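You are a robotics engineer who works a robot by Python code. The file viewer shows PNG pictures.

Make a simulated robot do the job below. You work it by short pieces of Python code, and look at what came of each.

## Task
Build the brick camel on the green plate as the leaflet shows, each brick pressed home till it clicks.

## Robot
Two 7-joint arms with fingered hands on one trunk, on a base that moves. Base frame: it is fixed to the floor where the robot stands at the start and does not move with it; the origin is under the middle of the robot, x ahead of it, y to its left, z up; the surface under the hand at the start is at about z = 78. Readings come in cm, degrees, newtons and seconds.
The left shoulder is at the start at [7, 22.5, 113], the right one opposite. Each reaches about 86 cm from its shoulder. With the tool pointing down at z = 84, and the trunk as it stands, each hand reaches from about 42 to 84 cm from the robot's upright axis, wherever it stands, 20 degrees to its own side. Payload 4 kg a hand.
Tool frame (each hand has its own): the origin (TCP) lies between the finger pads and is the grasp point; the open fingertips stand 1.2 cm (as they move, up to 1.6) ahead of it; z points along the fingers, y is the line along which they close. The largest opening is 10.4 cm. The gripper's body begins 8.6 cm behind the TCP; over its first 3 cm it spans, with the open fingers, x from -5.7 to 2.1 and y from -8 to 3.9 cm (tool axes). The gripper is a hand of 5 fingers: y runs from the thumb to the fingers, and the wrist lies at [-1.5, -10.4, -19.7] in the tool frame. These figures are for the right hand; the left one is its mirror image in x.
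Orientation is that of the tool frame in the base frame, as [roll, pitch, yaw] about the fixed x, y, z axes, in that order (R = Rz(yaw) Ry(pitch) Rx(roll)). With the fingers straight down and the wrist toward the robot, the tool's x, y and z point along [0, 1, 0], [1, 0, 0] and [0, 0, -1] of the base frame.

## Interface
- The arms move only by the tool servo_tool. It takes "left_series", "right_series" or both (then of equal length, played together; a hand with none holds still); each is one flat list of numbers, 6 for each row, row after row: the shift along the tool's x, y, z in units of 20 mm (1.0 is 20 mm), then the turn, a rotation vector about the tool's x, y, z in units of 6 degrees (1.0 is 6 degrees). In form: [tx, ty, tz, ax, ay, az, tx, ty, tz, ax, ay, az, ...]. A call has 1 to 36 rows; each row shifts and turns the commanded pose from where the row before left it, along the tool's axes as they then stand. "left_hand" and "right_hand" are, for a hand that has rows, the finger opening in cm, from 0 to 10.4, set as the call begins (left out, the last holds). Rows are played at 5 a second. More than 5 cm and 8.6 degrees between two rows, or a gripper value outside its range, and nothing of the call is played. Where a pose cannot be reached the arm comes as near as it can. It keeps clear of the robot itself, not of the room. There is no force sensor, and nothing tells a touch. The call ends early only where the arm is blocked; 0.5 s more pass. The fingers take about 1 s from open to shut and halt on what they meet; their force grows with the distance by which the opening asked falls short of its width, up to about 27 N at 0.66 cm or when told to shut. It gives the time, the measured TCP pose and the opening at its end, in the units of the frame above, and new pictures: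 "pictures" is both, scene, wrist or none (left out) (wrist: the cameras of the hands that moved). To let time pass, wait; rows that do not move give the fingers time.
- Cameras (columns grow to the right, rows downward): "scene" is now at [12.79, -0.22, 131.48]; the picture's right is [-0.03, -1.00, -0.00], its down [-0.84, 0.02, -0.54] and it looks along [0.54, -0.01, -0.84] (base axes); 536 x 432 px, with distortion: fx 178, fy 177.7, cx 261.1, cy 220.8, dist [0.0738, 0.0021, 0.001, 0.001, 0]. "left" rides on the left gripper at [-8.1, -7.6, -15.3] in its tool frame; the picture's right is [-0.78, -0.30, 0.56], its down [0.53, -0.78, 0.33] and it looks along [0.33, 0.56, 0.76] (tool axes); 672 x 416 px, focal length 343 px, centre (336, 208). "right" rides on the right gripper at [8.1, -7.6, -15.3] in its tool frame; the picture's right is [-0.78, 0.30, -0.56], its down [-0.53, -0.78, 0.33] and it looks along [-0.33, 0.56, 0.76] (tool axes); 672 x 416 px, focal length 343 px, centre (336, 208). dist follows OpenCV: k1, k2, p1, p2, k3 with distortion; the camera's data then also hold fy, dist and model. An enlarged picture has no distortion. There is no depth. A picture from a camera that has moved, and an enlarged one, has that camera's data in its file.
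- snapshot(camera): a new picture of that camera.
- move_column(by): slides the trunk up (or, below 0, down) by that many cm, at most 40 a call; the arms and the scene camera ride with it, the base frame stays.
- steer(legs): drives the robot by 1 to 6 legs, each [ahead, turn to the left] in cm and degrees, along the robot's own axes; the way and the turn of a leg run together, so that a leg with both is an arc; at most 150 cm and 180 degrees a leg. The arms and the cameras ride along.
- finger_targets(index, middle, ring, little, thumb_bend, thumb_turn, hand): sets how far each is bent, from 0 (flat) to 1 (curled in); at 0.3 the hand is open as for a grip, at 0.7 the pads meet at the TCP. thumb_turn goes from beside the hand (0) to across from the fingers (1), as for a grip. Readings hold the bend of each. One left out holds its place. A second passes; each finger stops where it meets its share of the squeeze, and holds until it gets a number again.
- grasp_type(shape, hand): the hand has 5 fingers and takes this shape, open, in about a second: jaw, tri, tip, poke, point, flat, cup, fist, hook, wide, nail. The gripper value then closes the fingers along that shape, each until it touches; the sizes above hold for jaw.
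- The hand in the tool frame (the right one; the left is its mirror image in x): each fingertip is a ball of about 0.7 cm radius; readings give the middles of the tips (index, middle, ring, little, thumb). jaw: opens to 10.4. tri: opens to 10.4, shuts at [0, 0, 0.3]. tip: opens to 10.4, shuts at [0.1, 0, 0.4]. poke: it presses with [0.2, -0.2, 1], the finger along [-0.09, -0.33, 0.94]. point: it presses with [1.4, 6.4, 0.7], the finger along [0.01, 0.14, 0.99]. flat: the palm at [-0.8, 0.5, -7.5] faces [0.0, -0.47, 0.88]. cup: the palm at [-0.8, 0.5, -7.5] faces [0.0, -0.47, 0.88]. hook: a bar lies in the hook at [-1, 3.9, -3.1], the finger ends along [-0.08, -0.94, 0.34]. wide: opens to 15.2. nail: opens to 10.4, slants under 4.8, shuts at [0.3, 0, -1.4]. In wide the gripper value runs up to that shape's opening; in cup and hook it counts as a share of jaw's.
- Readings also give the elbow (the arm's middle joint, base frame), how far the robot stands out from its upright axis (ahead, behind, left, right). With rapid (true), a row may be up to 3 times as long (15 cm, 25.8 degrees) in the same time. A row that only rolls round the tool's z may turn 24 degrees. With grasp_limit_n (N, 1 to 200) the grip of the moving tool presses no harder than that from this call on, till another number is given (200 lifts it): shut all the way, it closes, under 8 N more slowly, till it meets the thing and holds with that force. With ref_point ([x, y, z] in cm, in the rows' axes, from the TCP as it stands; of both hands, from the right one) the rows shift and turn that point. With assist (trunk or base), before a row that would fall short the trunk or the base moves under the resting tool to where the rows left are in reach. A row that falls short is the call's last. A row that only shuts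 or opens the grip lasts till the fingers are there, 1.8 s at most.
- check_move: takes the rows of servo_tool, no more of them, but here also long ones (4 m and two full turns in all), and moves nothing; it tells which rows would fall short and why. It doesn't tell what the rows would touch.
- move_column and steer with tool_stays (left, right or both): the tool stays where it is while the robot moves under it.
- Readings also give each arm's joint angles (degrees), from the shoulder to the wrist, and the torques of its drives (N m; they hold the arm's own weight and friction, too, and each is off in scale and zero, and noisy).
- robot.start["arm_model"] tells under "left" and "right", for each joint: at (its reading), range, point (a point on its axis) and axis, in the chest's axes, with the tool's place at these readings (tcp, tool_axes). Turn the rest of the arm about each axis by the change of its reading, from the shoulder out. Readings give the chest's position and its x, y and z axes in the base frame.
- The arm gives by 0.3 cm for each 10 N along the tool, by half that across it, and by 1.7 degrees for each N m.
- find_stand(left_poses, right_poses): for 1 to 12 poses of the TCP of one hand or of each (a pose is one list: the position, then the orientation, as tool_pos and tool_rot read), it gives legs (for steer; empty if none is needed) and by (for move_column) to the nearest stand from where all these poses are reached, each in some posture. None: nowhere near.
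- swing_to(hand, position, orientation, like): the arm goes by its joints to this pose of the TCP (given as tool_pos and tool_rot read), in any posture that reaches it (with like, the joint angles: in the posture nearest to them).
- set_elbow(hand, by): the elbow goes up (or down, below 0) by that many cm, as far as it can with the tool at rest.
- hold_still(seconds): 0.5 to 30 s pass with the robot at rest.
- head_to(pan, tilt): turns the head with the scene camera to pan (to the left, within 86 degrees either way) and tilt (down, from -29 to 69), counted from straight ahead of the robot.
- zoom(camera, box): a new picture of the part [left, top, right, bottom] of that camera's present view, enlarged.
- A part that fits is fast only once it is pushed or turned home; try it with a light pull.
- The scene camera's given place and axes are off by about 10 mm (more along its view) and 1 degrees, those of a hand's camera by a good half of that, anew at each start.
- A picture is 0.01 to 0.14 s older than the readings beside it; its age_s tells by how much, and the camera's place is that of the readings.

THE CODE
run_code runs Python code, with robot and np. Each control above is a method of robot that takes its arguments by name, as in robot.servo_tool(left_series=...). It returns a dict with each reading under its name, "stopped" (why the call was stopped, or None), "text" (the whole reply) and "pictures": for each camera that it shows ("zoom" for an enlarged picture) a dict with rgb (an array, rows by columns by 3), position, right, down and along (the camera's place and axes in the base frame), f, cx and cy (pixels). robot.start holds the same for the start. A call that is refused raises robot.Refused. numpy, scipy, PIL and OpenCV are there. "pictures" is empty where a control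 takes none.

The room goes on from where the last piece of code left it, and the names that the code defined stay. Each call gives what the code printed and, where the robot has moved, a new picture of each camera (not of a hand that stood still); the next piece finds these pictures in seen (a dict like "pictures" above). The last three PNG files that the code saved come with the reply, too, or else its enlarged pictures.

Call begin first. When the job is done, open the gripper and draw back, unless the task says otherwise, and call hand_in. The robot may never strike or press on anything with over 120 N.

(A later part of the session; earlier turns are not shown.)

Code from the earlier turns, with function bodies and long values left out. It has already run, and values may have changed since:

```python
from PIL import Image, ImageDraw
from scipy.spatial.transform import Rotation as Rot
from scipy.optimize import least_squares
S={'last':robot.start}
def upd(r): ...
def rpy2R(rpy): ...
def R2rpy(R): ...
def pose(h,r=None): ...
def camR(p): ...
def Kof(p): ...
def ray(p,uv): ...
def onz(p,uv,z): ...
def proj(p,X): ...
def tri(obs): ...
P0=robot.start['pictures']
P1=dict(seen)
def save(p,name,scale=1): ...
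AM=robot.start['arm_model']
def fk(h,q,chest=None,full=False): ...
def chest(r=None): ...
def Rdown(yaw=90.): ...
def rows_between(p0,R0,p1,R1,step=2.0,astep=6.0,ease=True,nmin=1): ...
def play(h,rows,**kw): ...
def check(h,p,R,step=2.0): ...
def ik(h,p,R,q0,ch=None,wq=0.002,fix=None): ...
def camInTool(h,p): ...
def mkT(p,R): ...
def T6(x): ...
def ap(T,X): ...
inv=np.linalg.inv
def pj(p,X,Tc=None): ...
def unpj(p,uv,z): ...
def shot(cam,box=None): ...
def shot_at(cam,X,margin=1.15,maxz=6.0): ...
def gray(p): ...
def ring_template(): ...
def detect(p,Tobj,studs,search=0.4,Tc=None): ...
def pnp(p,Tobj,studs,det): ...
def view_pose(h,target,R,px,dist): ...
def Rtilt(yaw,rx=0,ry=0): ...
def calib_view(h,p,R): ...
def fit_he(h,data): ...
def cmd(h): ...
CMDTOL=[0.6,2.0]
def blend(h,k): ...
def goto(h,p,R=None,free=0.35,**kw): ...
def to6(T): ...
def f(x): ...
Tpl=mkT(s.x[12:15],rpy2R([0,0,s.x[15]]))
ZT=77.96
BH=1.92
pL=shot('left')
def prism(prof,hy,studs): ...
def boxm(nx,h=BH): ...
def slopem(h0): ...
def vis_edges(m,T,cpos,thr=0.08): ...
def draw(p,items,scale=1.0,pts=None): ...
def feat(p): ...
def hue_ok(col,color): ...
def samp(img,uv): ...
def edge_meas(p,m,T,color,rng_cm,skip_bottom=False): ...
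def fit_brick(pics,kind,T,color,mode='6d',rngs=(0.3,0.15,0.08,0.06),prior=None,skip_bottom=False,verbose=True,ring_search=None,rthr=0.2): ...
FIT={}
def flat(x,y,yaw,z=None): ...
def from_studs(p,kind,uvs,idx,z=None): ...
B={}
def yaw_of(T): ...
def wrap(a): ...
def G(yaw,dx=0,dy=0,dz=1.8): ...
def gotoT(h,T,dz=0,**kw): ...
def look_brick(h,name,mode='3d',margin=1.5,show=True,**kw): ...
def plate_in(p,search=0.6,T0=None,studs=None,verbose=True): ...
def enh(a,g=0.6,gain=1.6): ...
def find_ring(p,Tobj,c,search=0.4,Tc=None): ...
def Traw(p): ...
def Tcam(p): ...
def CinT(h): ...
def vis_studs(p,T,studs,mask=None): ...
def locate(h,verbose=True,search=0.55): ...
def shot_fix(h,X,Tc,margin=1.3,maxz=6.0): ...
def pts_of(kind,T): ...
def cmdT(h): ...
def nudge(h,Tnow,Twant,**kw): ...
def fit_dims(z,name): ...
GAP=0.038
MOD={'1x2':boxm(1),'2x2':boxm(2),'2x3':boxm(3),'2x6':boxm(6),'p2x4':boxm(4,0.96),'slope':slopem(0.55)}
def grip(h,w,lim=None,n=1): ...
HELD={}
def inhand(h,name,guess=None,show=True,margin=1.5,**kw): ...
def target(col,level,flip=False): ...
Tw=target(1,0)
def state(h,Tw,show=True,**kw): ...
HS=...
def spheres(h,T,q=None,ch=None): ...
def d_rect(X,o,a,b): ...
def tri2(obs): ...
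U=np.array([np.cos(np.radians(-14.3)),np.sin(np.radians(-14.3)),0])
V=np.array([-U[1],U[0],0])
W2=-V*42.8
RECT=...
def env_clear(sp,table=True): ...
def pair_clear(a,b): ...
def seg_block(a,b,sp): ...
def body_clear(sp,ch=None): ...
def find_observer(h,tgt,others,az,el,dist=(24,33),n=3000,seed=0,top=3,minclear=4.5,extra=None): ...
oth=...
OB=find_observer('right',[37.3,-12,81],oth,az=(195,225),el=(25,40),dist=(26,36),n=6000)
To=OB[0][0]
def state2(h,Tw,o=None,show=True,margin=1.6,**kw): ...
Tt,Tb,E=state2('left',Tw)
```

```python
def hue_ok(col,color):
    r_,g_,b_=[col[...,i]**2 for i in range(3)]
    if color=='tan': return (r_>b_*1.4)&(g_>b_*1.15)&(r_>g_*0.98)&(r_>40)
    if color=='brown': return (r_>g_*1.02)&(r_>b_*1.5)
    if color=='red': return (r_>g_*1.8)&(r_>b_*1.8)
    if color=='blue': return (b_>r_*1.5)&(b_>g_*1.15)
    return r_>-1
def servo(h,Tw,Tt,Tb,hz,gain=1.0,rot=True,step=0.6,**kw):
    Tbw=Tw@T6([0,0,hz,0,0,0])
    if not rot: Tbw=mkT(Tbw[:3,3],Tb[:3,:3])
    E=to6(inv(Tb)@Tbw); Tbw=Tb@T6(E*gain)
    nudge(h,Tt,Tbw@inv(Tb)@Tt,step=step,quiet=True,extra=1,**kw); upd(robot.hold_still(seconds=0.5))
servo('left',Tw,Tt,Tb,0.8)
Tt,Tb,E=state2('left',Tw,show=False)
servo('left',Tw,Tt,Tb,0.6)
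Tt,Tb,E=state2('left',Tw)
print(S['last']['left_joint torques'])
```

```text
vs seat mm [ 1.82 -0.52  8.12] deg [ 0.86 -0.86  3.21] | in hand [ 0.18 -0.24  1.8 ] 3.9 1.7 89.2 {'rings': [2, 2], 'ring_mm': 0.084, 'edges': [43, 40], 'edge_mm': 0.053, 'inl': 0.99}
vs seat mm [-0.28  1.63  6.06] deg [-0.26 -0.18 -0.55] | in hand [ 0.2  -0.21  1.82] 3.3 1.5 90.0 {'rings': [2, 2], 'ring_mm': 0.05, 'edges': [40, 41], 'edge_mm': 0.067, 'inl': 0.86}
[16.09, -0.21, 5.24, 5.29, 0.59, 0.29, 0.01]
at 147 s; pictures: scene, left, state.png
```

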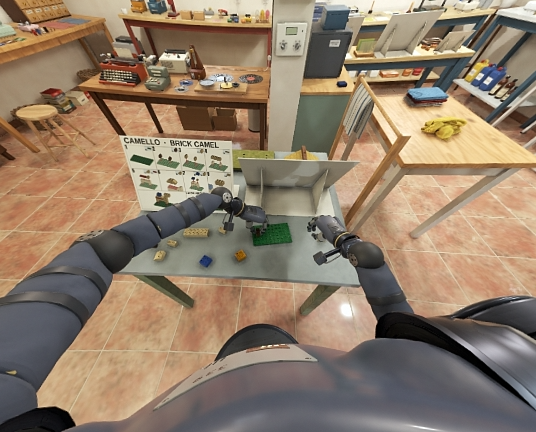

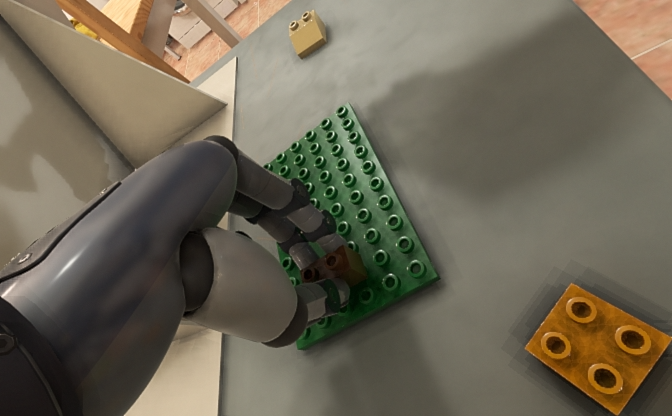

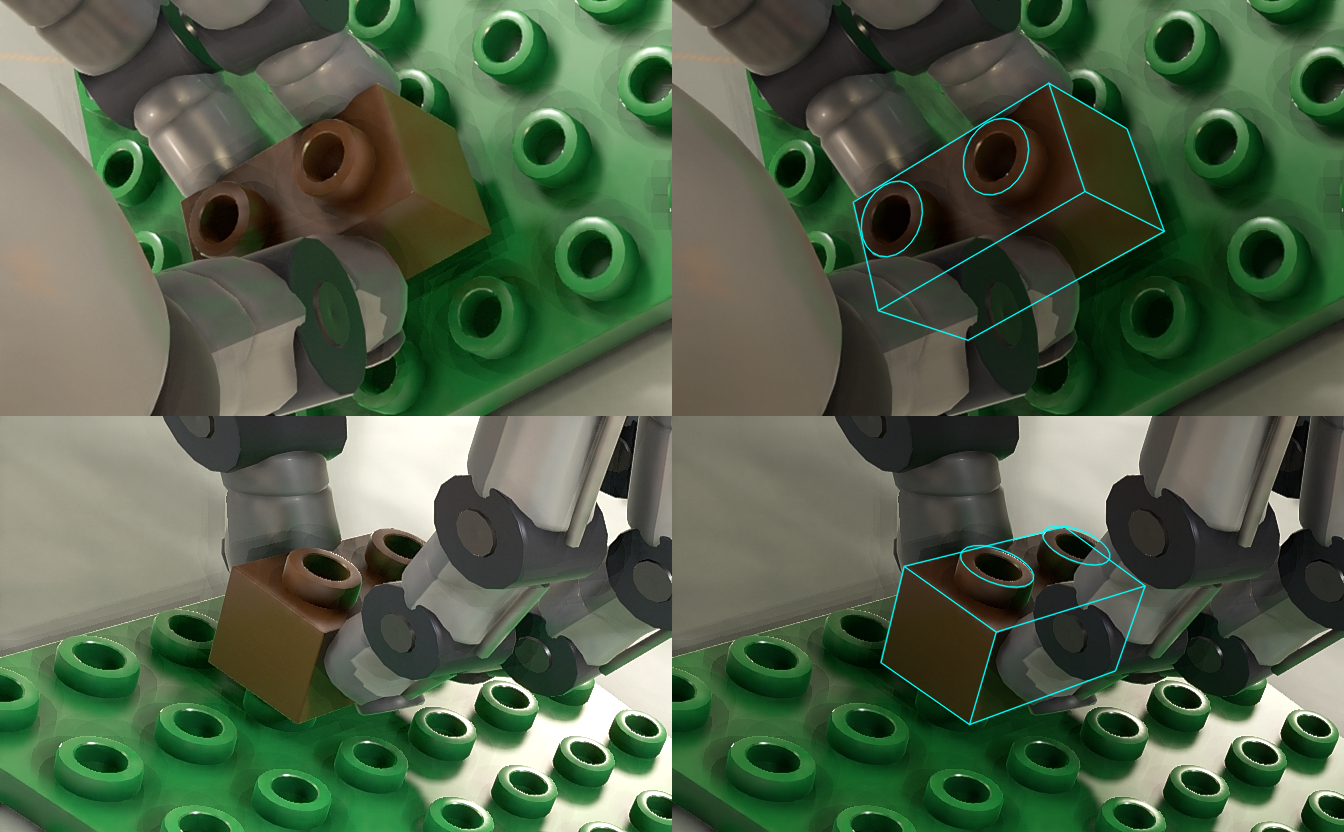

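```python
for i in range(2):
    upd(robot.hold_still(seconds=1.0)); Tt,Tb,E=state2('left',Tw,show=False); print('   tool-cmd mm',((Tt[:3,3]-cmd('left')[0])*10).round(2),to6(inv(cmdT('left'))@Tt)[3:])
for i in range(3):
    servo('left',Tw,Tt,Tb,0.6,gain=0.7,rot=False)
    Tt,Tb,E=state2('left',Tw,show=False); print('   tool-cmd mm',((Tt[:3,3]-cmd('left')[0])*10).round(2),to6(inv(cmdT('left'))@Tt)[3:],S['last']['left_joint angles'],S['last']['chest position'])
```

```text
vs seat mm [-0.57  1.56  5.94] deg [-0.24  0.21 -0.61] | in hand [ 0.2  -0.23  1.81] 3.8 1.5 90.1 {'rings': [2, 2], 'ring_mm': 0.056, 'edges': [43, 40], 'edge_mm': 0.073, 'inl': 0.9}
   tool-cmd mm [-0.86  1.58  0.14] [ 0.287  0.179 -0.157]
vs seat mm [-0.52  1.93  6.04] deg [-0.4   0.42 -2.05] | in hand [ 0.24 -0.22  1.81] 4.0 1.3 91.5 {'rings': [2, 2], 'ring_mm': 0.022, 'edges': [42, 36], 'edge_mm': 0.059, 'inl': 0.88}
   tool-cmd mm [-0.91  1.59  0.27] [ 0.311  0.17  -0.154]
vs seat mm [1.1  0.36 5.9 ] deg [-0.34  0.29 -2.05] | in hand [ 0.25 -0.22  1.81] 3.9 1.5 91.5 {'rings': [2, 2], 'ring_mm': 0.021, 'edges': [44, 40], 'edge_mm': 0.065, 'inl': 0.92}
   tool-cmd mm [-1.23  0.38  0.13] [ 0.26   0.075 -0.172] [61.1, 10.4, -85.0, 64.1, 99.0, -50.4, -55.4] [-13.61, 0.06, 123.27]
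vs seat mm [0.99 0.46 5.96] deg [-0.25  0.34 -1.92] | in hand [ 0.25 -0.22  1.8 ] 3.9 1.6 91.4 {'rings': [2, 2], 'ring_mm': 0.025, 'edges': [43, 42], 'edge_mm': 0.073, 'inl': 0.89}
   tool-cmd mm [-0.93 -0.35  0.05] [ 0.267  0.063 -0.179] [61.1, 10.4, -85.0, 64.1, 99.0, -50.4, -55.4] [-13.61, 0.06, 123.27]
vs seat mm [-0.2  -0.27  6.82] deg [-0.2   0.5  -1.96] | in hand [ 0.25 -0.23  1.8 ] 4.1 1.6 91.4 {'rings': [2, 1], 'ring_mm': 0.017, 'edges': [43, 42], 'edge_mm': 0.069, 'inl': 0.93}
   tool-cmd mm [-1.31  0.12  0.87] [ 0.277  0.135 -0.175] [61.1, 10.8, -85.0, 64.6, 98.9, -50.4, -55.2] [-13.61, 0.06, 123.27]
at 152 s; pictures: scene, 367_zoom.png, 369_zoom.png, 371_zoom.png
```

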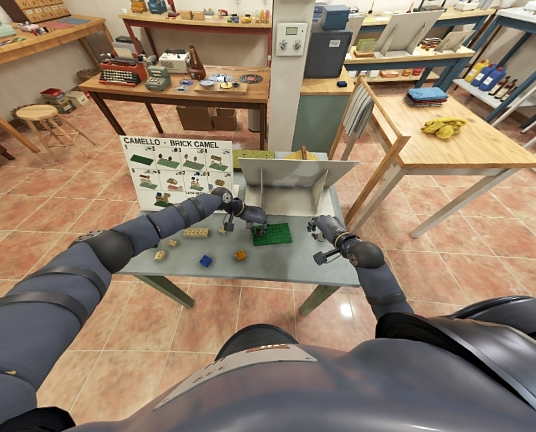

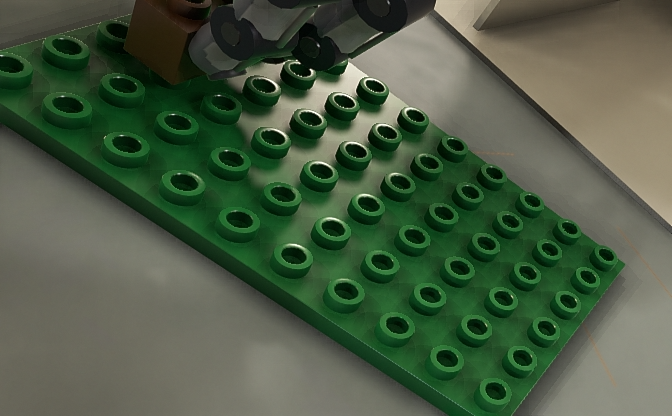

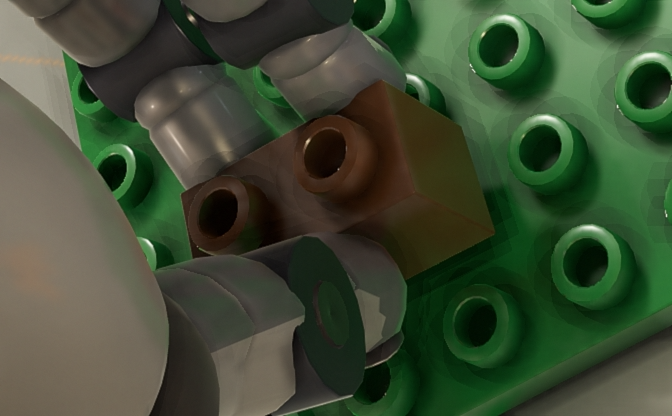

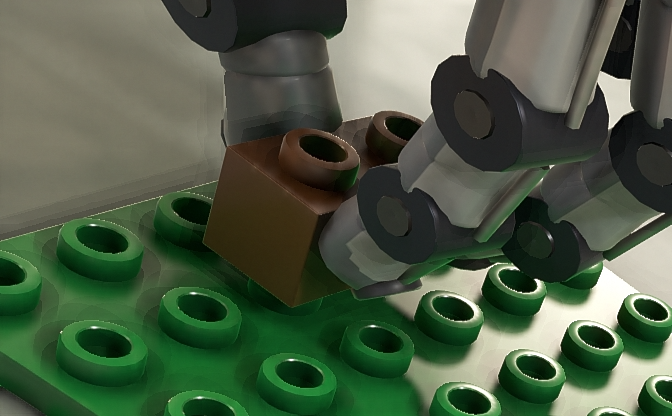

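```python
def info(h,Tt): print('   tool-cmd mm',((Tt[:3,3]-cmd(h)[0])*10).round(2),to6(inv(cmdT(h))@Tt)[3:].round(2),'tq',S['last'][h+'_joint torques'],'w',S['last'][h+'_gripper_width'])
servo('left',Tw,Tt,Tb,0.55,gain=0.8)
Tt,Tb,E=state2('left',Tw,show=False); info('left',Tt)
for i in range(4):
    if np.hypot(*E[:2])<0.06: break
    servo('left',Tw,Tt,Tb,0.52,gain=0.6,rot=False); Tt,Tb,E=state2('left',Tw,show=False); info('left',Tt)
def down(h,dz,dxy=(0,0),n=2):
    p,R=cmd(h); d=Tpl[:3,:3]@np.array([dxy[0],dxy[1],-dz])
    r=goto(h,p+d,R,free=0,quiet=True,nmin=n,extra=1); upd(robot.hold_still(seconds=0.5)); return r
CMDTOL[:]=[2.5,6.0]
for i in range(2):
    down('left',0.2); Tt,Tb,E=state2('left',Tw); info('left',Tt)
```

```text
vs seat mm [-1.22 -3.38  2.57] deg [-7.2   3.69 -2.41] | in hand [-0.01 -0.32  2.12] 8.1 -5.3 93.4 {'rings': [0, 0], 'ring_mm': None, 'edges': [3, 16], 'edge_mm': 0.024, 'inl': 0.74}
   tool-cmd mm [-1.85  0.83  0.83] [ 0.11 -0.14 -0.01] tq [15.94, -0.55, 5.32, 5.32, 0.48, 0.34, -0.03] w 0.39
vs seat mm [-0.29 -3.51  3.73] deg [ 1.06 -0.24  0.77] | in hand [-0.25 -0.24  2.11] 3.9 2.9 90.1 {'rings': [0, 0], 'ring_mm': None, 'edges': [6, 9], 'edge_mm': 0.142, 'inl': 0.73}
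   tool-cmd mm [-1.6   1.4   0.17] [ 0.1  -0.13 -0.01] tq [15.83, -0.63, 5.54, 5.16, 0.49, 0.26, -0.07] w 0.22
vs seat mm [11.67 -7.26 11.44] deg [-0.05 -4.31 36.06] | in hand [-0.88  0.93  1.62] 0.1 3.1 55.0 {'rings': [0, 0], 'ring_mm': None, 'edges': [3, 6], 'edge_mm': 0.043, 'inl': 0.78}
   tool-cmd mm [-1.52  1.05  1.1 ] [ 0.11 -0.13 -0.02] tq [15.73, -0.75, 5.1, 4.96, 0.54, 0.36, -0.06] w 0.12
vs seat mm [ 5.59 -2.15  8.9 ] deg [-1.71 -4.78 43.31] | in hand [-0.8   1.08  1.58] -0.8 1.8 47.7 {'rings': [0, 0], 'ring_mm': None, 'edges': [0, 4], 'edge_mm': 0.048, 'inl': 0.75}
   tool-cmd mm [-1.57  1.53  1.78] [ 0.08 -0.02 -0.01] tq [14.43, -0.2, 3.86, 4.65, 0.29, -0.08, -0.09] w 0.04
vs seat mm [ 0.49 -4.65 11.91] deg [-7.37  9.01 37.09] | in hand [-1.21  0.72  1.29] 10.6 -8.1 53.3 {'rings': [1, 1], 'ring_mm': 0.006, 'edges': [2, 6], 'edge_mm': 0.132, 'inl': 0.75}
   tool-cmd mm [-1.48 -0.43  4.29] [-0.09  0.15 -0.06] tq [12.92, 0.86, 2.67, 4.08, -0.1, -0.24, -0.09] w 0.0
vs seat mm [ -4.32 -10.22  14.73] deg [-27.95  31.21  19.42] | in hand [-1.75  0.25  0.97] 33.2 -34.4 76.7 {'rings': [0, 0], 'ring_mm': None, 'edges': [2, 8], 'edge_mm': 0.024, 'inl': 1.0}
   tool-cmd mm [-1.72 -0.38  6.13] [-0.17  0.22 -0.06] tq [12.17, 0.62, 1.85, 3.79, -0.23, -0.43, -0.1] w 0.0
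vs seat mm [-2.23 -9.59 12.96] deg [-25.48  21.5   22.04] | in hand [-1.69  0.45  1.13] 22.2 -28.8 71.9 {'rings': [0, 0], 'ring_mm': None, 'edges': [0, 11], 'edge_mm': 0.027, 'inl': 0.91}
   tool-cmd mm [-1.68 -0.35  7.8 ] [-0.31  0.29 -0.01] tq [10.91, 1.42, 0.97, 2.82, -0.52, -0.49, -0.16] w 0.0
at 161 s; pictures: scene, left, state.png
```

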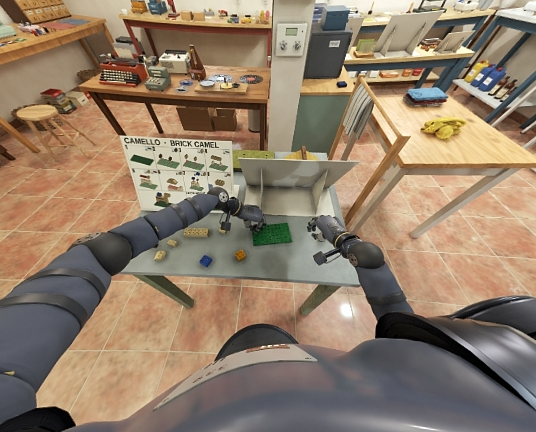

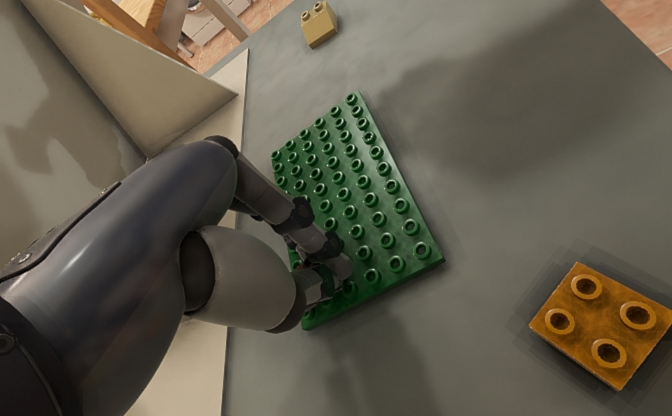

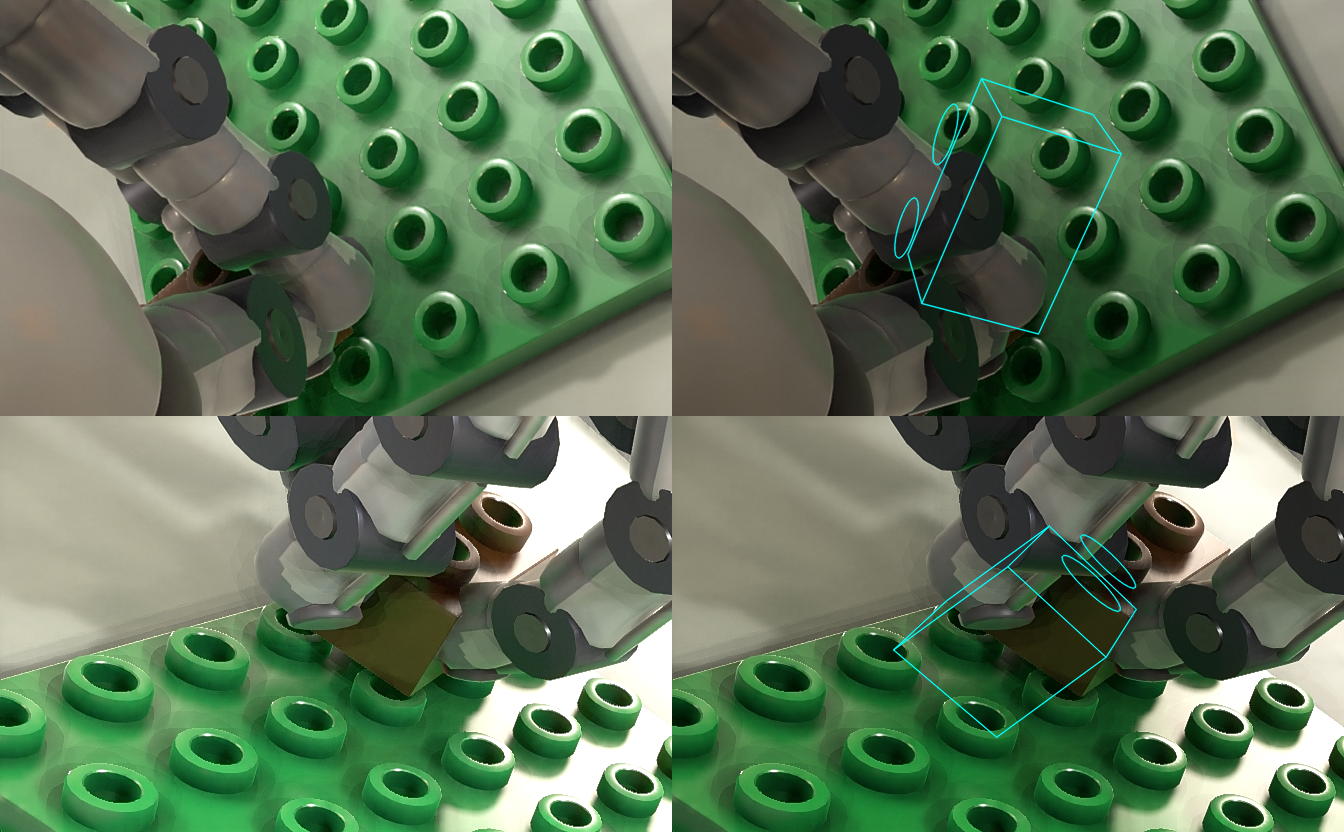

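```python
p,R=cmd('left'); r=goto('left',p+[0,0,0.8],R,free=0,nmin=3,extra=1,grasp_limit_n=8)
print(r['left_fingertips'],r['left_bend'])
import glob
fs=sorted(glob.glob('*_zoom.png')); print(fs[-40:])
z1=shot_at('left',[[37.6,-8.3,80],[37.6,-4.3,80],[37.6,-12,80],[41,-8,80],[34,-8,80]]); z2=shot_at('right',[[37.6,-8.3,80],[37.6,-5,80],[37.6,-12,80],[41,-8,83],[34,-8,80]])
save(np.hstack([enh(z1['rgb'],0.8,1.2),enh(z2['rgb'],0.8,1.2)]),'now.png')
ims=[np.array(Image.open(f).convert('RGB')) for f in fs[-28:]]
save(np.vstack([np.hstack([enh(ims[i],.8,1.2),enh(ims[i+1],.8,1.2)]) for i in (2,6,10)]),'hist.png')
```

```text
left at [38.46 -7.49 80.9 ] [175.7   1.8  -3.9] err [-0.149  0.071 -0.035] 0.09 deg w 0.0 q [60.6, 11.6, -83.5, 63.6, 99.2, -50.7, -56.3]
[[-0.85, -0.09, 0.16], [0.88, 1.1, 0.6], [2.51, -0.35, -6.56], [3.67, -0.5, -7.09], [0.12, -0.7, 0.23]] [0.72, 0.66, 1.0, 1.0, 0.69, 1.0]
[]
Traceback (most recent call last):
  File "code40", line 9, in <module>
    save(np.vstack([np.hstack([enh(ims[i],.8,1.2),enh(ims[i+1],.8,1.2)]) for i in (2,6,10)]),'hist.png')
                                   ~~~^^^
IndexError: list index out of range
at 162 s; pictures: scene, now.png
```

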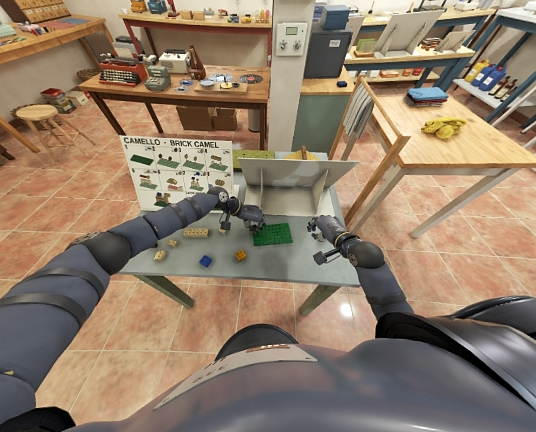

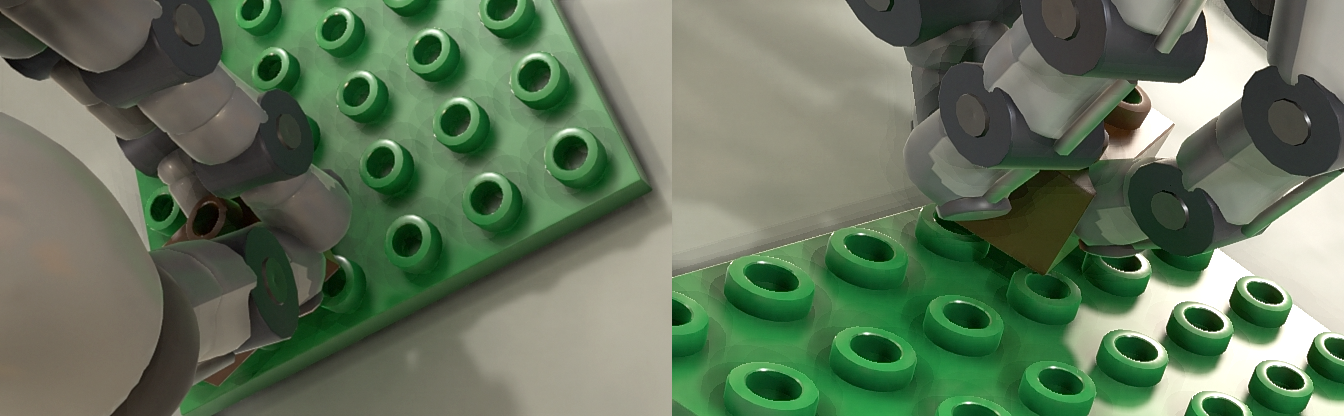

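```python
CMDTOL[:]=[0.8,3.0]
p,R=cmd('left'); r=goto('left',p+[0,0,1.5],R,step=0.5,extra=2)
upd(robot.hold_still(seconds=0.5))
print(S['last']['left_fingertips'])
Tc1=locate('left');Tc2=locate('right'); Tt=Tc1@inv(CinT('left'))
c=ap(Tt,[0.5,0,1.0])[0]; box=c+np.array([[2.5,0,0],[-2.5,0,0],[0,2.5,0],[0,-2.5,0],[0,0,2],[0,0,-2]])
z1=shot_fix('left',box,Tc1,1.1); z2=shot_fix('right',box,Tc2,1.1); z3=shot_at('scene',box,1.1)
save(np.hstack([enh(z1['rgb'],0.8,1.2),enh(z2['rgb'],0.8,1.2)]),'now.png'); save(enh(z3['rgb'],.8,1.2),'s.png',2)
```

```text
left at [38.57 -7.46 82.51] [175.7   1.7  -4. ] err [-0.039  0.101  0.075] 0.11 deg w 0.0 q [62.8, 12.6, -84.8, 65.9, 100.4, -50.6, -54.4]
[[-0.77, -0.06, 0.28], [0.88, 1.1, 0.6], [2.51, -0.35, -6.56], [3.67, -0.5, -7.09], [-0.01, -0.69, 0.19]]
plate 48 0.11 [ 37.084 -14.181  78.965] [ -0.043  -0.352 -94.772]
plate 59 0.08 [ 37.158 -14.093  79.094] [  0.242   0.03  -94.74 ]
at 164 s; pictures: scene, left, now.png, s.png
```

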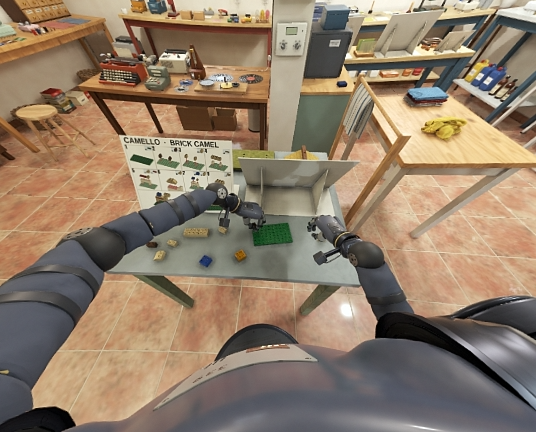

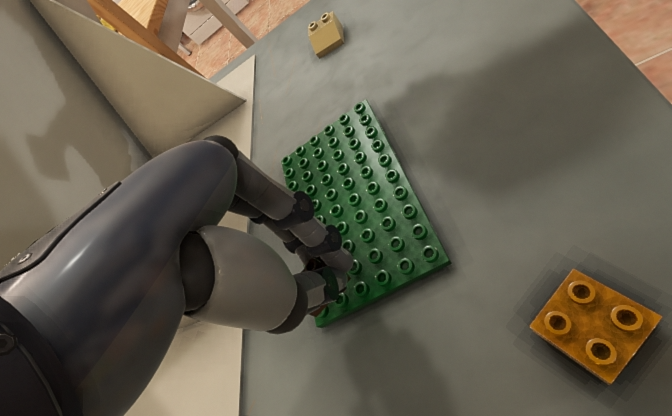

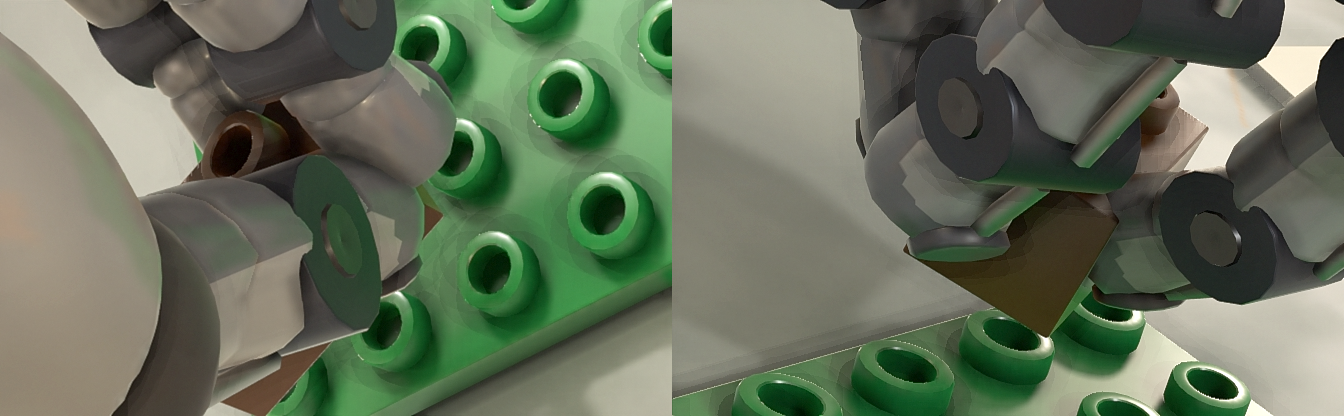

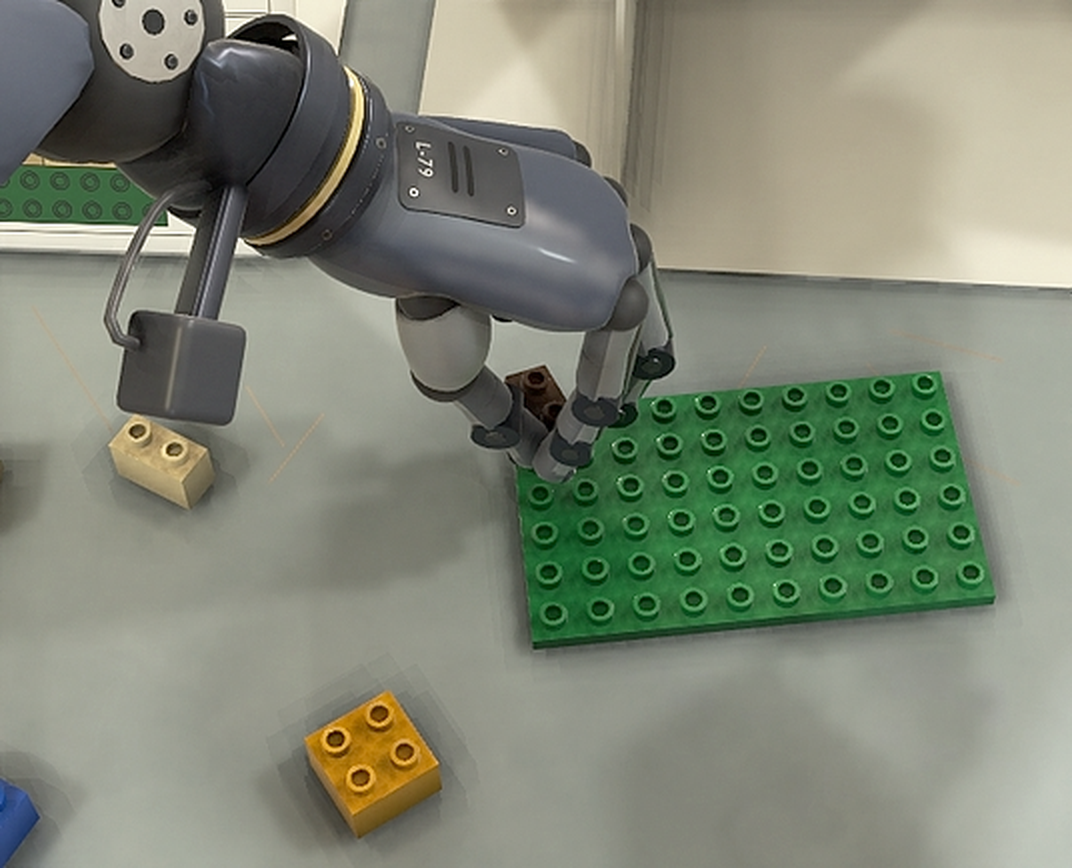

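```python
hx,hy=0.8-GAP,1.6-GAP
T0=Tt@mkT([1.1,-0.3,1.8],rpy2R([180,0,55]))
print(pj(z2,ap(T0,MOD['1x2']['V'])).round(0), MOD['1x2']['V'])
def fit_pts(T0,obs):
    f=lambda x:np.concatenate([(pj(p,ap(T0@T6(x),X))[0]-uv) for p,X,uv in obs]+[x*0.02])
    s=least_squares(f,np.zeros(6)); print(s.fun[:-6].round(1)); return T0@T6(s.x)
T=fit_pts(T0,[(z2,[-hx,-hy,0],[231,250]),(z2,[hx,-hy,0],[375,337]),(z2,[hx,-hy,BH],[446,222]),(z2,[hx,hy,BH],[537,129]),(z1,[-hx,-hy,0],[441,214])])
T=fit_brick([z1,z2],'1x2',T,'brown','6d',rngs=(0.1,0.06,0.05))
save(np.hstack([draw(z1,[('1x2',T)]),draw(z2,[('1x2',T)])]),'fit.png'); print(to6(inv(Tt)@T),yaw_of(inv(Tt)@T))
```

```text
[[257. 289.]
 [415. 337.]
 [451. 198.]
 [287. 142.]
 [285. 160.]
 [431. 209.]
 [464.  75.]
 [314.  19.]] [[-0.762 -1.562  0.   ]
 [ 0.762 -1.562  0.   ]
 [ 0.762 -1.562  1.92 ]
 [-0.762 -1.562  1.92 ]
 [-0.762  1.562  0.   ]
 [ 0.762  1.562  0.   ]
 [ 0.762  1.562  1.92 ]
 [-0.762  1.562  1.92 ]]
[ 0.8  0.3 -1.4  0.7  1.7 -1.3  1.1 -0.9  2.4  0.6]
1x2 brown [39.824 -7.014 80.638] [ -1.413   9.173 -74.194] {'rings': [1, 0], 'ring_mm': 0.007, 'edges': [16, 19], 'edge_mm': 0.058, 'inl': 0.86}
[   1.39    -0.398    1.864 -140.004  -98.134  -13.711] 69.86934054529878
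at 164 s; pictures: fit.png
```

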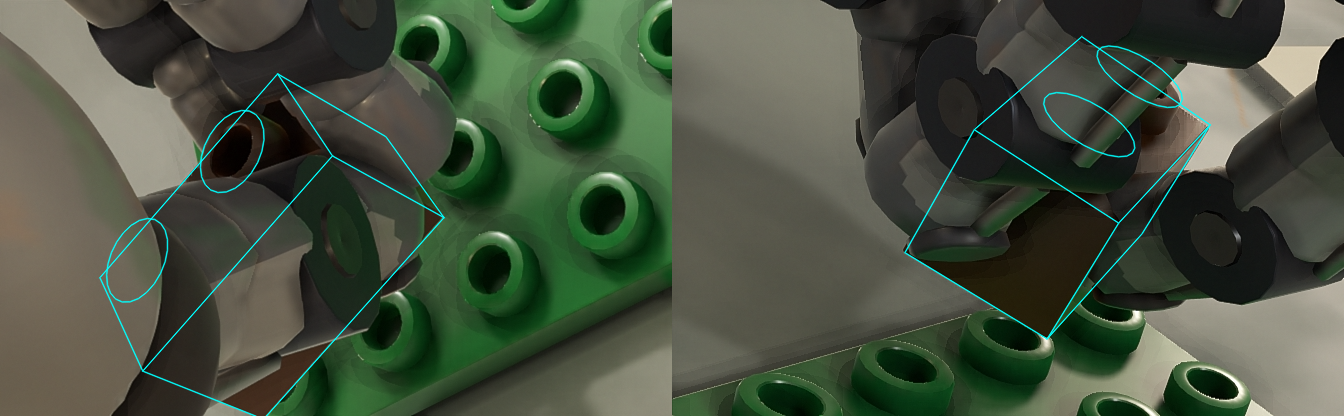

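```python
HELD['left']=('brnB',inv(Tt)@T)
Tw2=flat(37.0,-0.3,-80); Tg=Tw2@inv(HELD['left'][1]); print(Tg[:3,3],R2rpy(Tg[:3,:3]))
p,R=cmd('left'); goto('left',p+[0,0,1.0],R,step=1.0)
nudge('left',Tt@T6([0,0,-1,0,0,0]),mkT(Tg[:3,3]+[0,0,3.0],Tg[:3,:3]),step=2.0)
p,R=cmd('left'); goto('left',p+[0,0,-2.6],R,step=1.0,extra=2,free=0)
Tc1=locate('left'); Tt=Tc1@inv(CinT('left')); Tb=Tt@HELD['left'][1]
z1=shot_fix('left',pts_of('1x2',Tb),Tc1,1.5); Tb=fit_brick([z1],'1x2',Tb,'brown','6d',rngs=(0.1,0.06,0.05),prior=30)
save(draw(z1,[('1x2',Tb)]),'fit.png')
```

```text
[35.547 -0.047 79.801] [167.787  -2.604  -9.665]
left at [38.43 -7.45 83.5 ] [175.7   1.7  -3.9] err [-0.165  0.076  0.039] 0.05 deg w 0.0 q [63.5, 13.0, -84.7, 67.1, 100.1, -51.0, -53.0]
left at [35.53 -0.49 82.69] [167.5  -2.7  -9.9] err [-0.039 -0.067 -0.021] 0.15 deg w 0.0 q [56.0, 27.9, -79.1, 79.4, 107.3, -50.1, -70.9]
left at [35.54 -0.38 79.94] [167.5  -2.6  -9.9] err [-0.029  0.043 -0.171] 0.19 deg w 0.0 q [53.3, 26.2, -78.6, 75.5, 107.3, -49.8, -74.7]
plate 33 0.07 [ 37.005 -14.045  79.069] [  0.058  -0.039 -94.821]
1x2 brown [36.922 -0.473 78.153] [ -0.354  -0.524 -79.987] {'rings': [1], 'ring_mm': 0.002, 'edges': [17], 'edge_mm': 0.035, 'inl': 0.76}
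at 168 s; pictures: scene, left, fit.png
```

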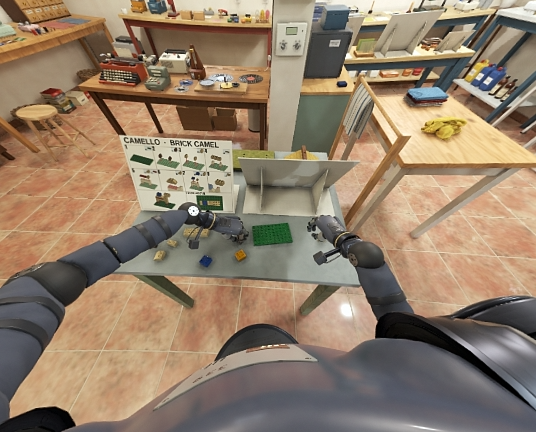

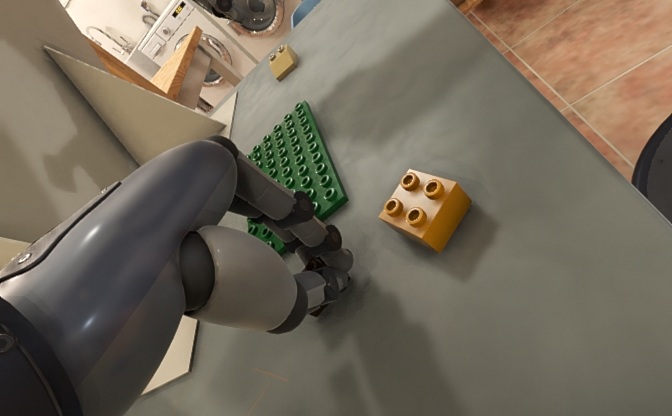

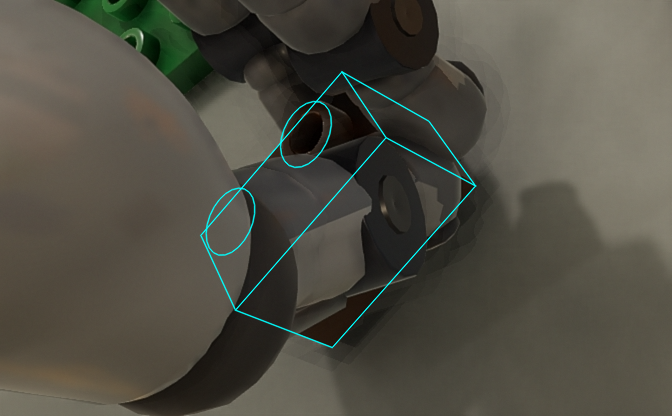

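```python
down('left',0.22)
grip('left',4.0,n=5)
p,R=cmd('left'); goto('left',p+[0,0,3],R,step=1.0,extra=2,free=0.3)
Tc1=locate('left'); Tt=Tc1@inv(CinT('left'))
T=flat(Tb[0,3],Tb[1,3],yaw_of(Tb))
z1=shot_fix('left',pts_of('1x2',T),Tc1,2.0); T=fit_brick([z1],'1x2',T,'brown','3d'); B['brnB'][2]=T
save(draw(z1,[('1x2',T)]),'fit.png')
```

```text
grip 4.11 [[-0.92, 2.66, 0.26], [0.82, 2.71, 0.28], [-0.01, -2.81, 0.28]]
left at [35.51 -0.39 82.97] [167.6  -2.6  -9.9] err [-0.059  0.033  0.079] 0.18 deg w 4.12 q [55.5, 27.9, -78.1, 79.6, 106.3, -50.8, -70.3]
plate 34 0.139 [ 37.138 -14.046  79.07 ] [ -0.032  -0.123 -94.807]
1x2 brown [37.02  -0.499 77.96 ] [  0.     0.   -85.49] {'rings': [2], 'ring_mm': 0.069, 'edges': [47], 'edge_mm': 0.06, 'inl': 0.91}
at 173 s; pictures: scene, left, fit.png
```

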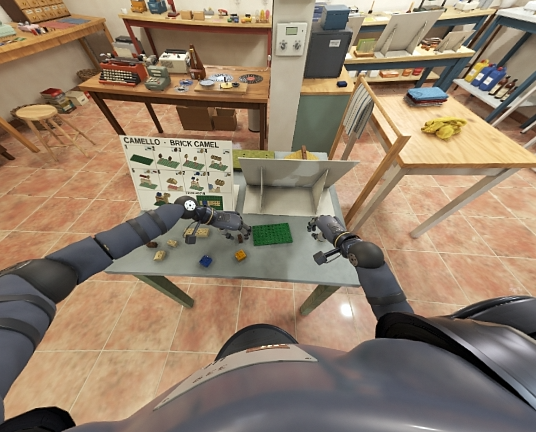

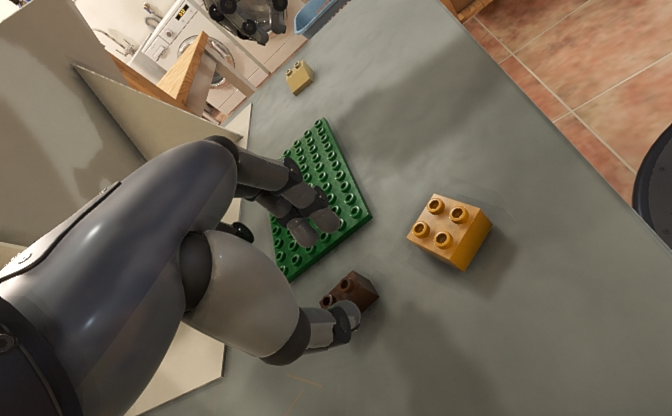

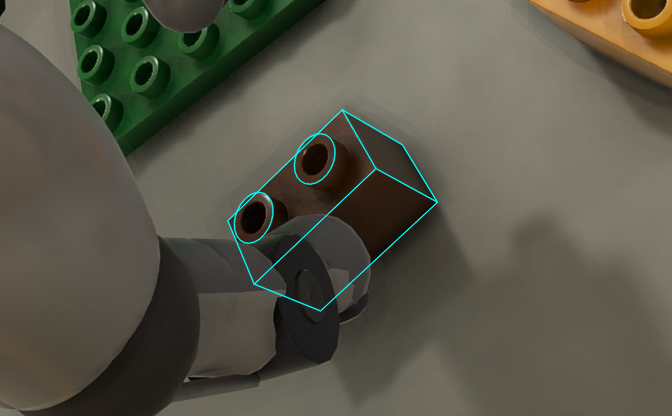

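```python
def here(h): 
    Tc=locate(h,verbose=False); return Tc,Tc@inv(CinT(h))
Tg=B['brnB'][2]@G(90,dz=1.72)
nudge('left',Tt,mkT(Tg[:3,3]+[0,0,2.0],Tg[:3,:3]),step=1.0,w=3.2,extra=2)
Tc1,Tt=here('left'); nudge('left',Tt,Tg,step=1.0,extra=2); upd(robot.hold_still(seconds=0.5))
Tc1,Tt=here('left'); Tb=inhand('left','brnB',inv(Tt)@B['brnB'][2],show=False)
grip('left',1.25,200,n=5); inhand('left','brnB',show=False)
down('left',-0.4)
for i in range(5):
    inhand('left','brnB',show=(i==4)); r=upd(robot.hold_still(seconds=4)); print(r['left_gripper_width'],np.array(r['left_fingertips'])[[0,1,4]].tolist())
```

```text
left at [37.23 -0.7  81.62] [179.9  -0.3   4.4] err [ 0.168  0.098 -0.072] 0.35 deg w 3.21 q [63.3, 24.7, -88.7, 81.4, 89.3, -45.0, -38.0]
left at [37.06 -0.68 79.42] [-179.9    0.4    4.5] err [ 0.113  0.061 -0.154] 0.25 deg w 3.21 q [60.9, 23.6, -88.7, 78.4, 89.6, -44.0, -40.6]
in hand [ 0.062 -0.061  1.439] tilt about x,y: -0.90 0.86 yaw 89.99 {'rings': [2], 'ring_mm': 0.056, 'edges': [77], 'edge_mm': 0.035, 'inl': 0.99}
grip 1.24 [[-0.85, 1.15, 0.42], [0.91, 1.21, 0.49], [0.09, -1.5, 0.33]]
in hand [ 0.094 -0.102  1.451] tilt about x,y: -0.32 0.76 yaw 88.81 {'rings': [2], 'ring_mm': 0.042, 'edges': [64], 'edge_mm': 0.058, 'inl': 0.98}
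in hand [ 0.046 -0.17   1.44 ] tilt about x,y: 2.10 -1.12 yaw 89.21 {'rings': [2], 'ring_mm': 0.046, 'edges': [71], 'edge_mm': 0.055, 'inl': 1.0}
1.35 [[-0.9, 1.23, 0.4], [0.91, 1.21, 0.4], [-0.02, -1.56, 0.36]]
in hand [ 0.029 -0.201  1.389] tilt about x,y: 0.77 0.42 yaw 88.78 {'rings': [2], 'ring_mm': 0.025, 'edges': [63], 'edge_mm': 0.05, 'inl': 1.0}
0.99 [[-0.9, 1.23, 0.4], [0.83, 1.24, 0.48], [-0.02, -1.56, 0.36]]
in hand [ 0.057 -0.156  1.525] tilt about x,y: 0.36 -0.22 yaw 90.14 {'rings': [2], 'ring_mm': 0.046, 'edges': [66], 'edge_mm': 0.055, 'inl': 1.0}
1.2 [[-0.9, 1.23, 0.4], [0.83, 1.24, 0.48], [0.01, -1.76, 0.29]]
in hand [ 0.045 -0.257  1.496] tilt about x,y: 2.20 0.92 yaw 88.67 {'rings': [2], 'ring_mm': 0.056, 'edges': [67], 'edge_mm': 0.045, 'inl': 1.0}
1.2 [[-0.9, 1.23, 0.4], [0.83, 1.24, 0.48], [0.01, -1.76, 0.29]]
in hand [ 0.051 -0.25   1.502] tilt about x,y: 2.06 1.01 yaw 88.72 {'rings': [2], 'ring_mm': 0.041, 'edges': [71], 'edge_mm': 0.052, 'inl': 1.0}
1.2 [[-0.9, 1.23, 0.4], [0.83, 1.24, 0.48], [0.01, -1.76, 0.29]]
at 200 s; pictures: scene, left, inhand.png
```

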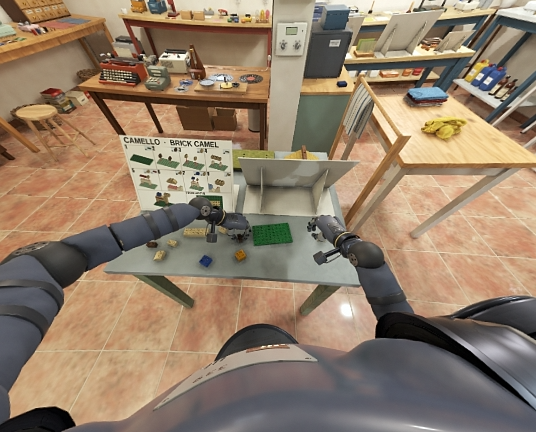

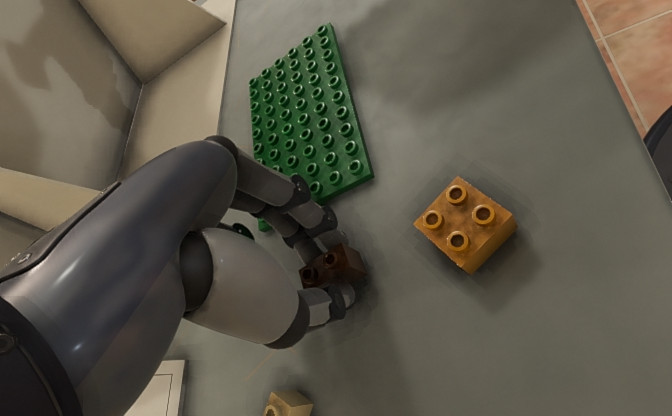

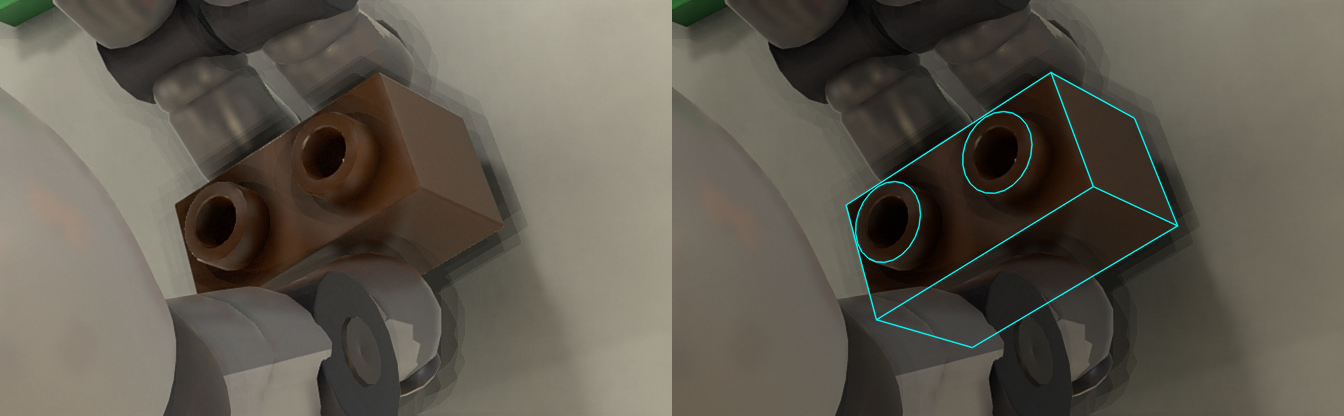

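```python
class Bad(Exception): pass
def guard(h,Hprev,lim=(0.35,7)):
    i=FIT['info']; d=to6(inv(Hprev)@HELD[h][1])
    if sum(i['rings'])<1 or sum(i['edges'])<35 or i['inl']<0.6: raise Bad('poor fit %s'%i)
    if np.linalg.norm(d[:3])>lim[0] or np.linalg.norm(d[3:])>lim[1]: raise Bad('moved in hand %s'%d)
def st(h,Tw,lim=(0.35,7),**kw):
    Hp=HELD[h][1].copy(); out=state2(h,Tw,**kw)
    try: guard(h,Hp,lim)
    except Bad: HELD[h]=(HELD[h][0],Hp); raise
    return out
def approach(h,Tw,hs=(1.4,1.0,0.7,0.52),**kw):
    Tt,Tb,E=st(h,Tw,**kw)
    for i,hz in enumerate(hs):
        servo(h,Tw,Tt,Tb,hz,rot=(i<2 or np.abs(E[3:]).max()>1.2)); Tt,Tb,E=st(h,Tw,**kw)
    return Tt,Tb,E
Tg=Tw@inv(HELD['left'][1])
p,R=cmd('left'); goto('left',p+[0,0,3],R,step=1.5); gotoT('left',Tg,2.8,step=2); gotoT('left',Tg,2.0,step=1,extra=2)
upd(robot.hold_still(seconds=0.5))
Tt,Tb,E=approach('left',Tw); info('left',Tt)
```

```text
left at [36.86 -0.55 83.  ] [-179.9    0.3    4.4] err [-0.087  0.191  0.026] 0.24 deg w 1.2 q [64.5, 25.7, -88.7, 83.3, 89.7, -46.0, -36.6]
left at [37.67 -8.58 82.87] [178.    0.8  -5.9] err [ 0.083 -0.066 -0.016] 0.24 deg w 1.19 q [64.0, 11.3, -86.3, 67.6, 97.3, -51.1, -51.4]
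left at [37.55 -8.65 82.02] [177.7   1.1  -5.8] err [-0.037 -0.136 -0.066] 0.34 deg w 1.19 q [62.9, 10.7, -85.9, 65.8, 97.9, -51.1, -53.1]
vs seat mm [-2.06  0.67 18.66] deg [-0.43  0.23 -0.07] | in hand [ 0.09 -0.21  1.59] 2.3 0.7 89.0 {'rings': [2, 2], 'ring_mm': 0.025, 'edges': [70, 42], 'edge_mm': 0.12, 'inl': 0.93}
vs seat mm [ 0.42 -0.72 14.61] deg [0.04 0.24 0.1 ] | in hand [ 0.08 -0.23  1.56] 2.4 0.6 88.8 {'rings': [2, 2], 'ring_mm': 0.045, 'edges': [64, 40], 'edge_mm': 0.106, 'inl': 0.98}
vs seat mm [ 0.63  0.57 10.7 ] deg [ 0.06  0.31 -0.2 ] | in hand [ 0.08 -0.23  1.57] 2.7 0.7 88.8 {'rings': [2, 2], 'ring_mm': 0.028, 'edges': [55, 40], 'edge_mm': 0.094, 'inl': 0.94}
vs seat mm [-0.49 -0.19  7.49] deg [ 0.03  0.23 -0.15] | in hand [ 0.07 -0.23  1.56] 2.7 0.6 88.7 {'rings': [2, 2], 'ring_mm': 0.046, 'edges': [54, 42], 'edge_mm': 0.084, 'inl': 0.96}
vs seat mm [-0.25  0.19  4.83] deg [ 0.08  0.28 -0.24] | in hand [ 0.08 -0.23  1.58] 2.7 0.6 88.8 {'rings': [2, 2], 'ring_mm': 0.052, 'edges': [52, 41], 'edge_mm': 0.107, 'inl': 0.99}
   tool-cmd mm [0.51 2.43 1.04] [0.18 0.08 0.18] tq [15.57, -0.75, 5.1, 5.04, 0.54, 0.26, -0.02] w 1.19
at 209 s; pictures: scene, left, state.png
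```

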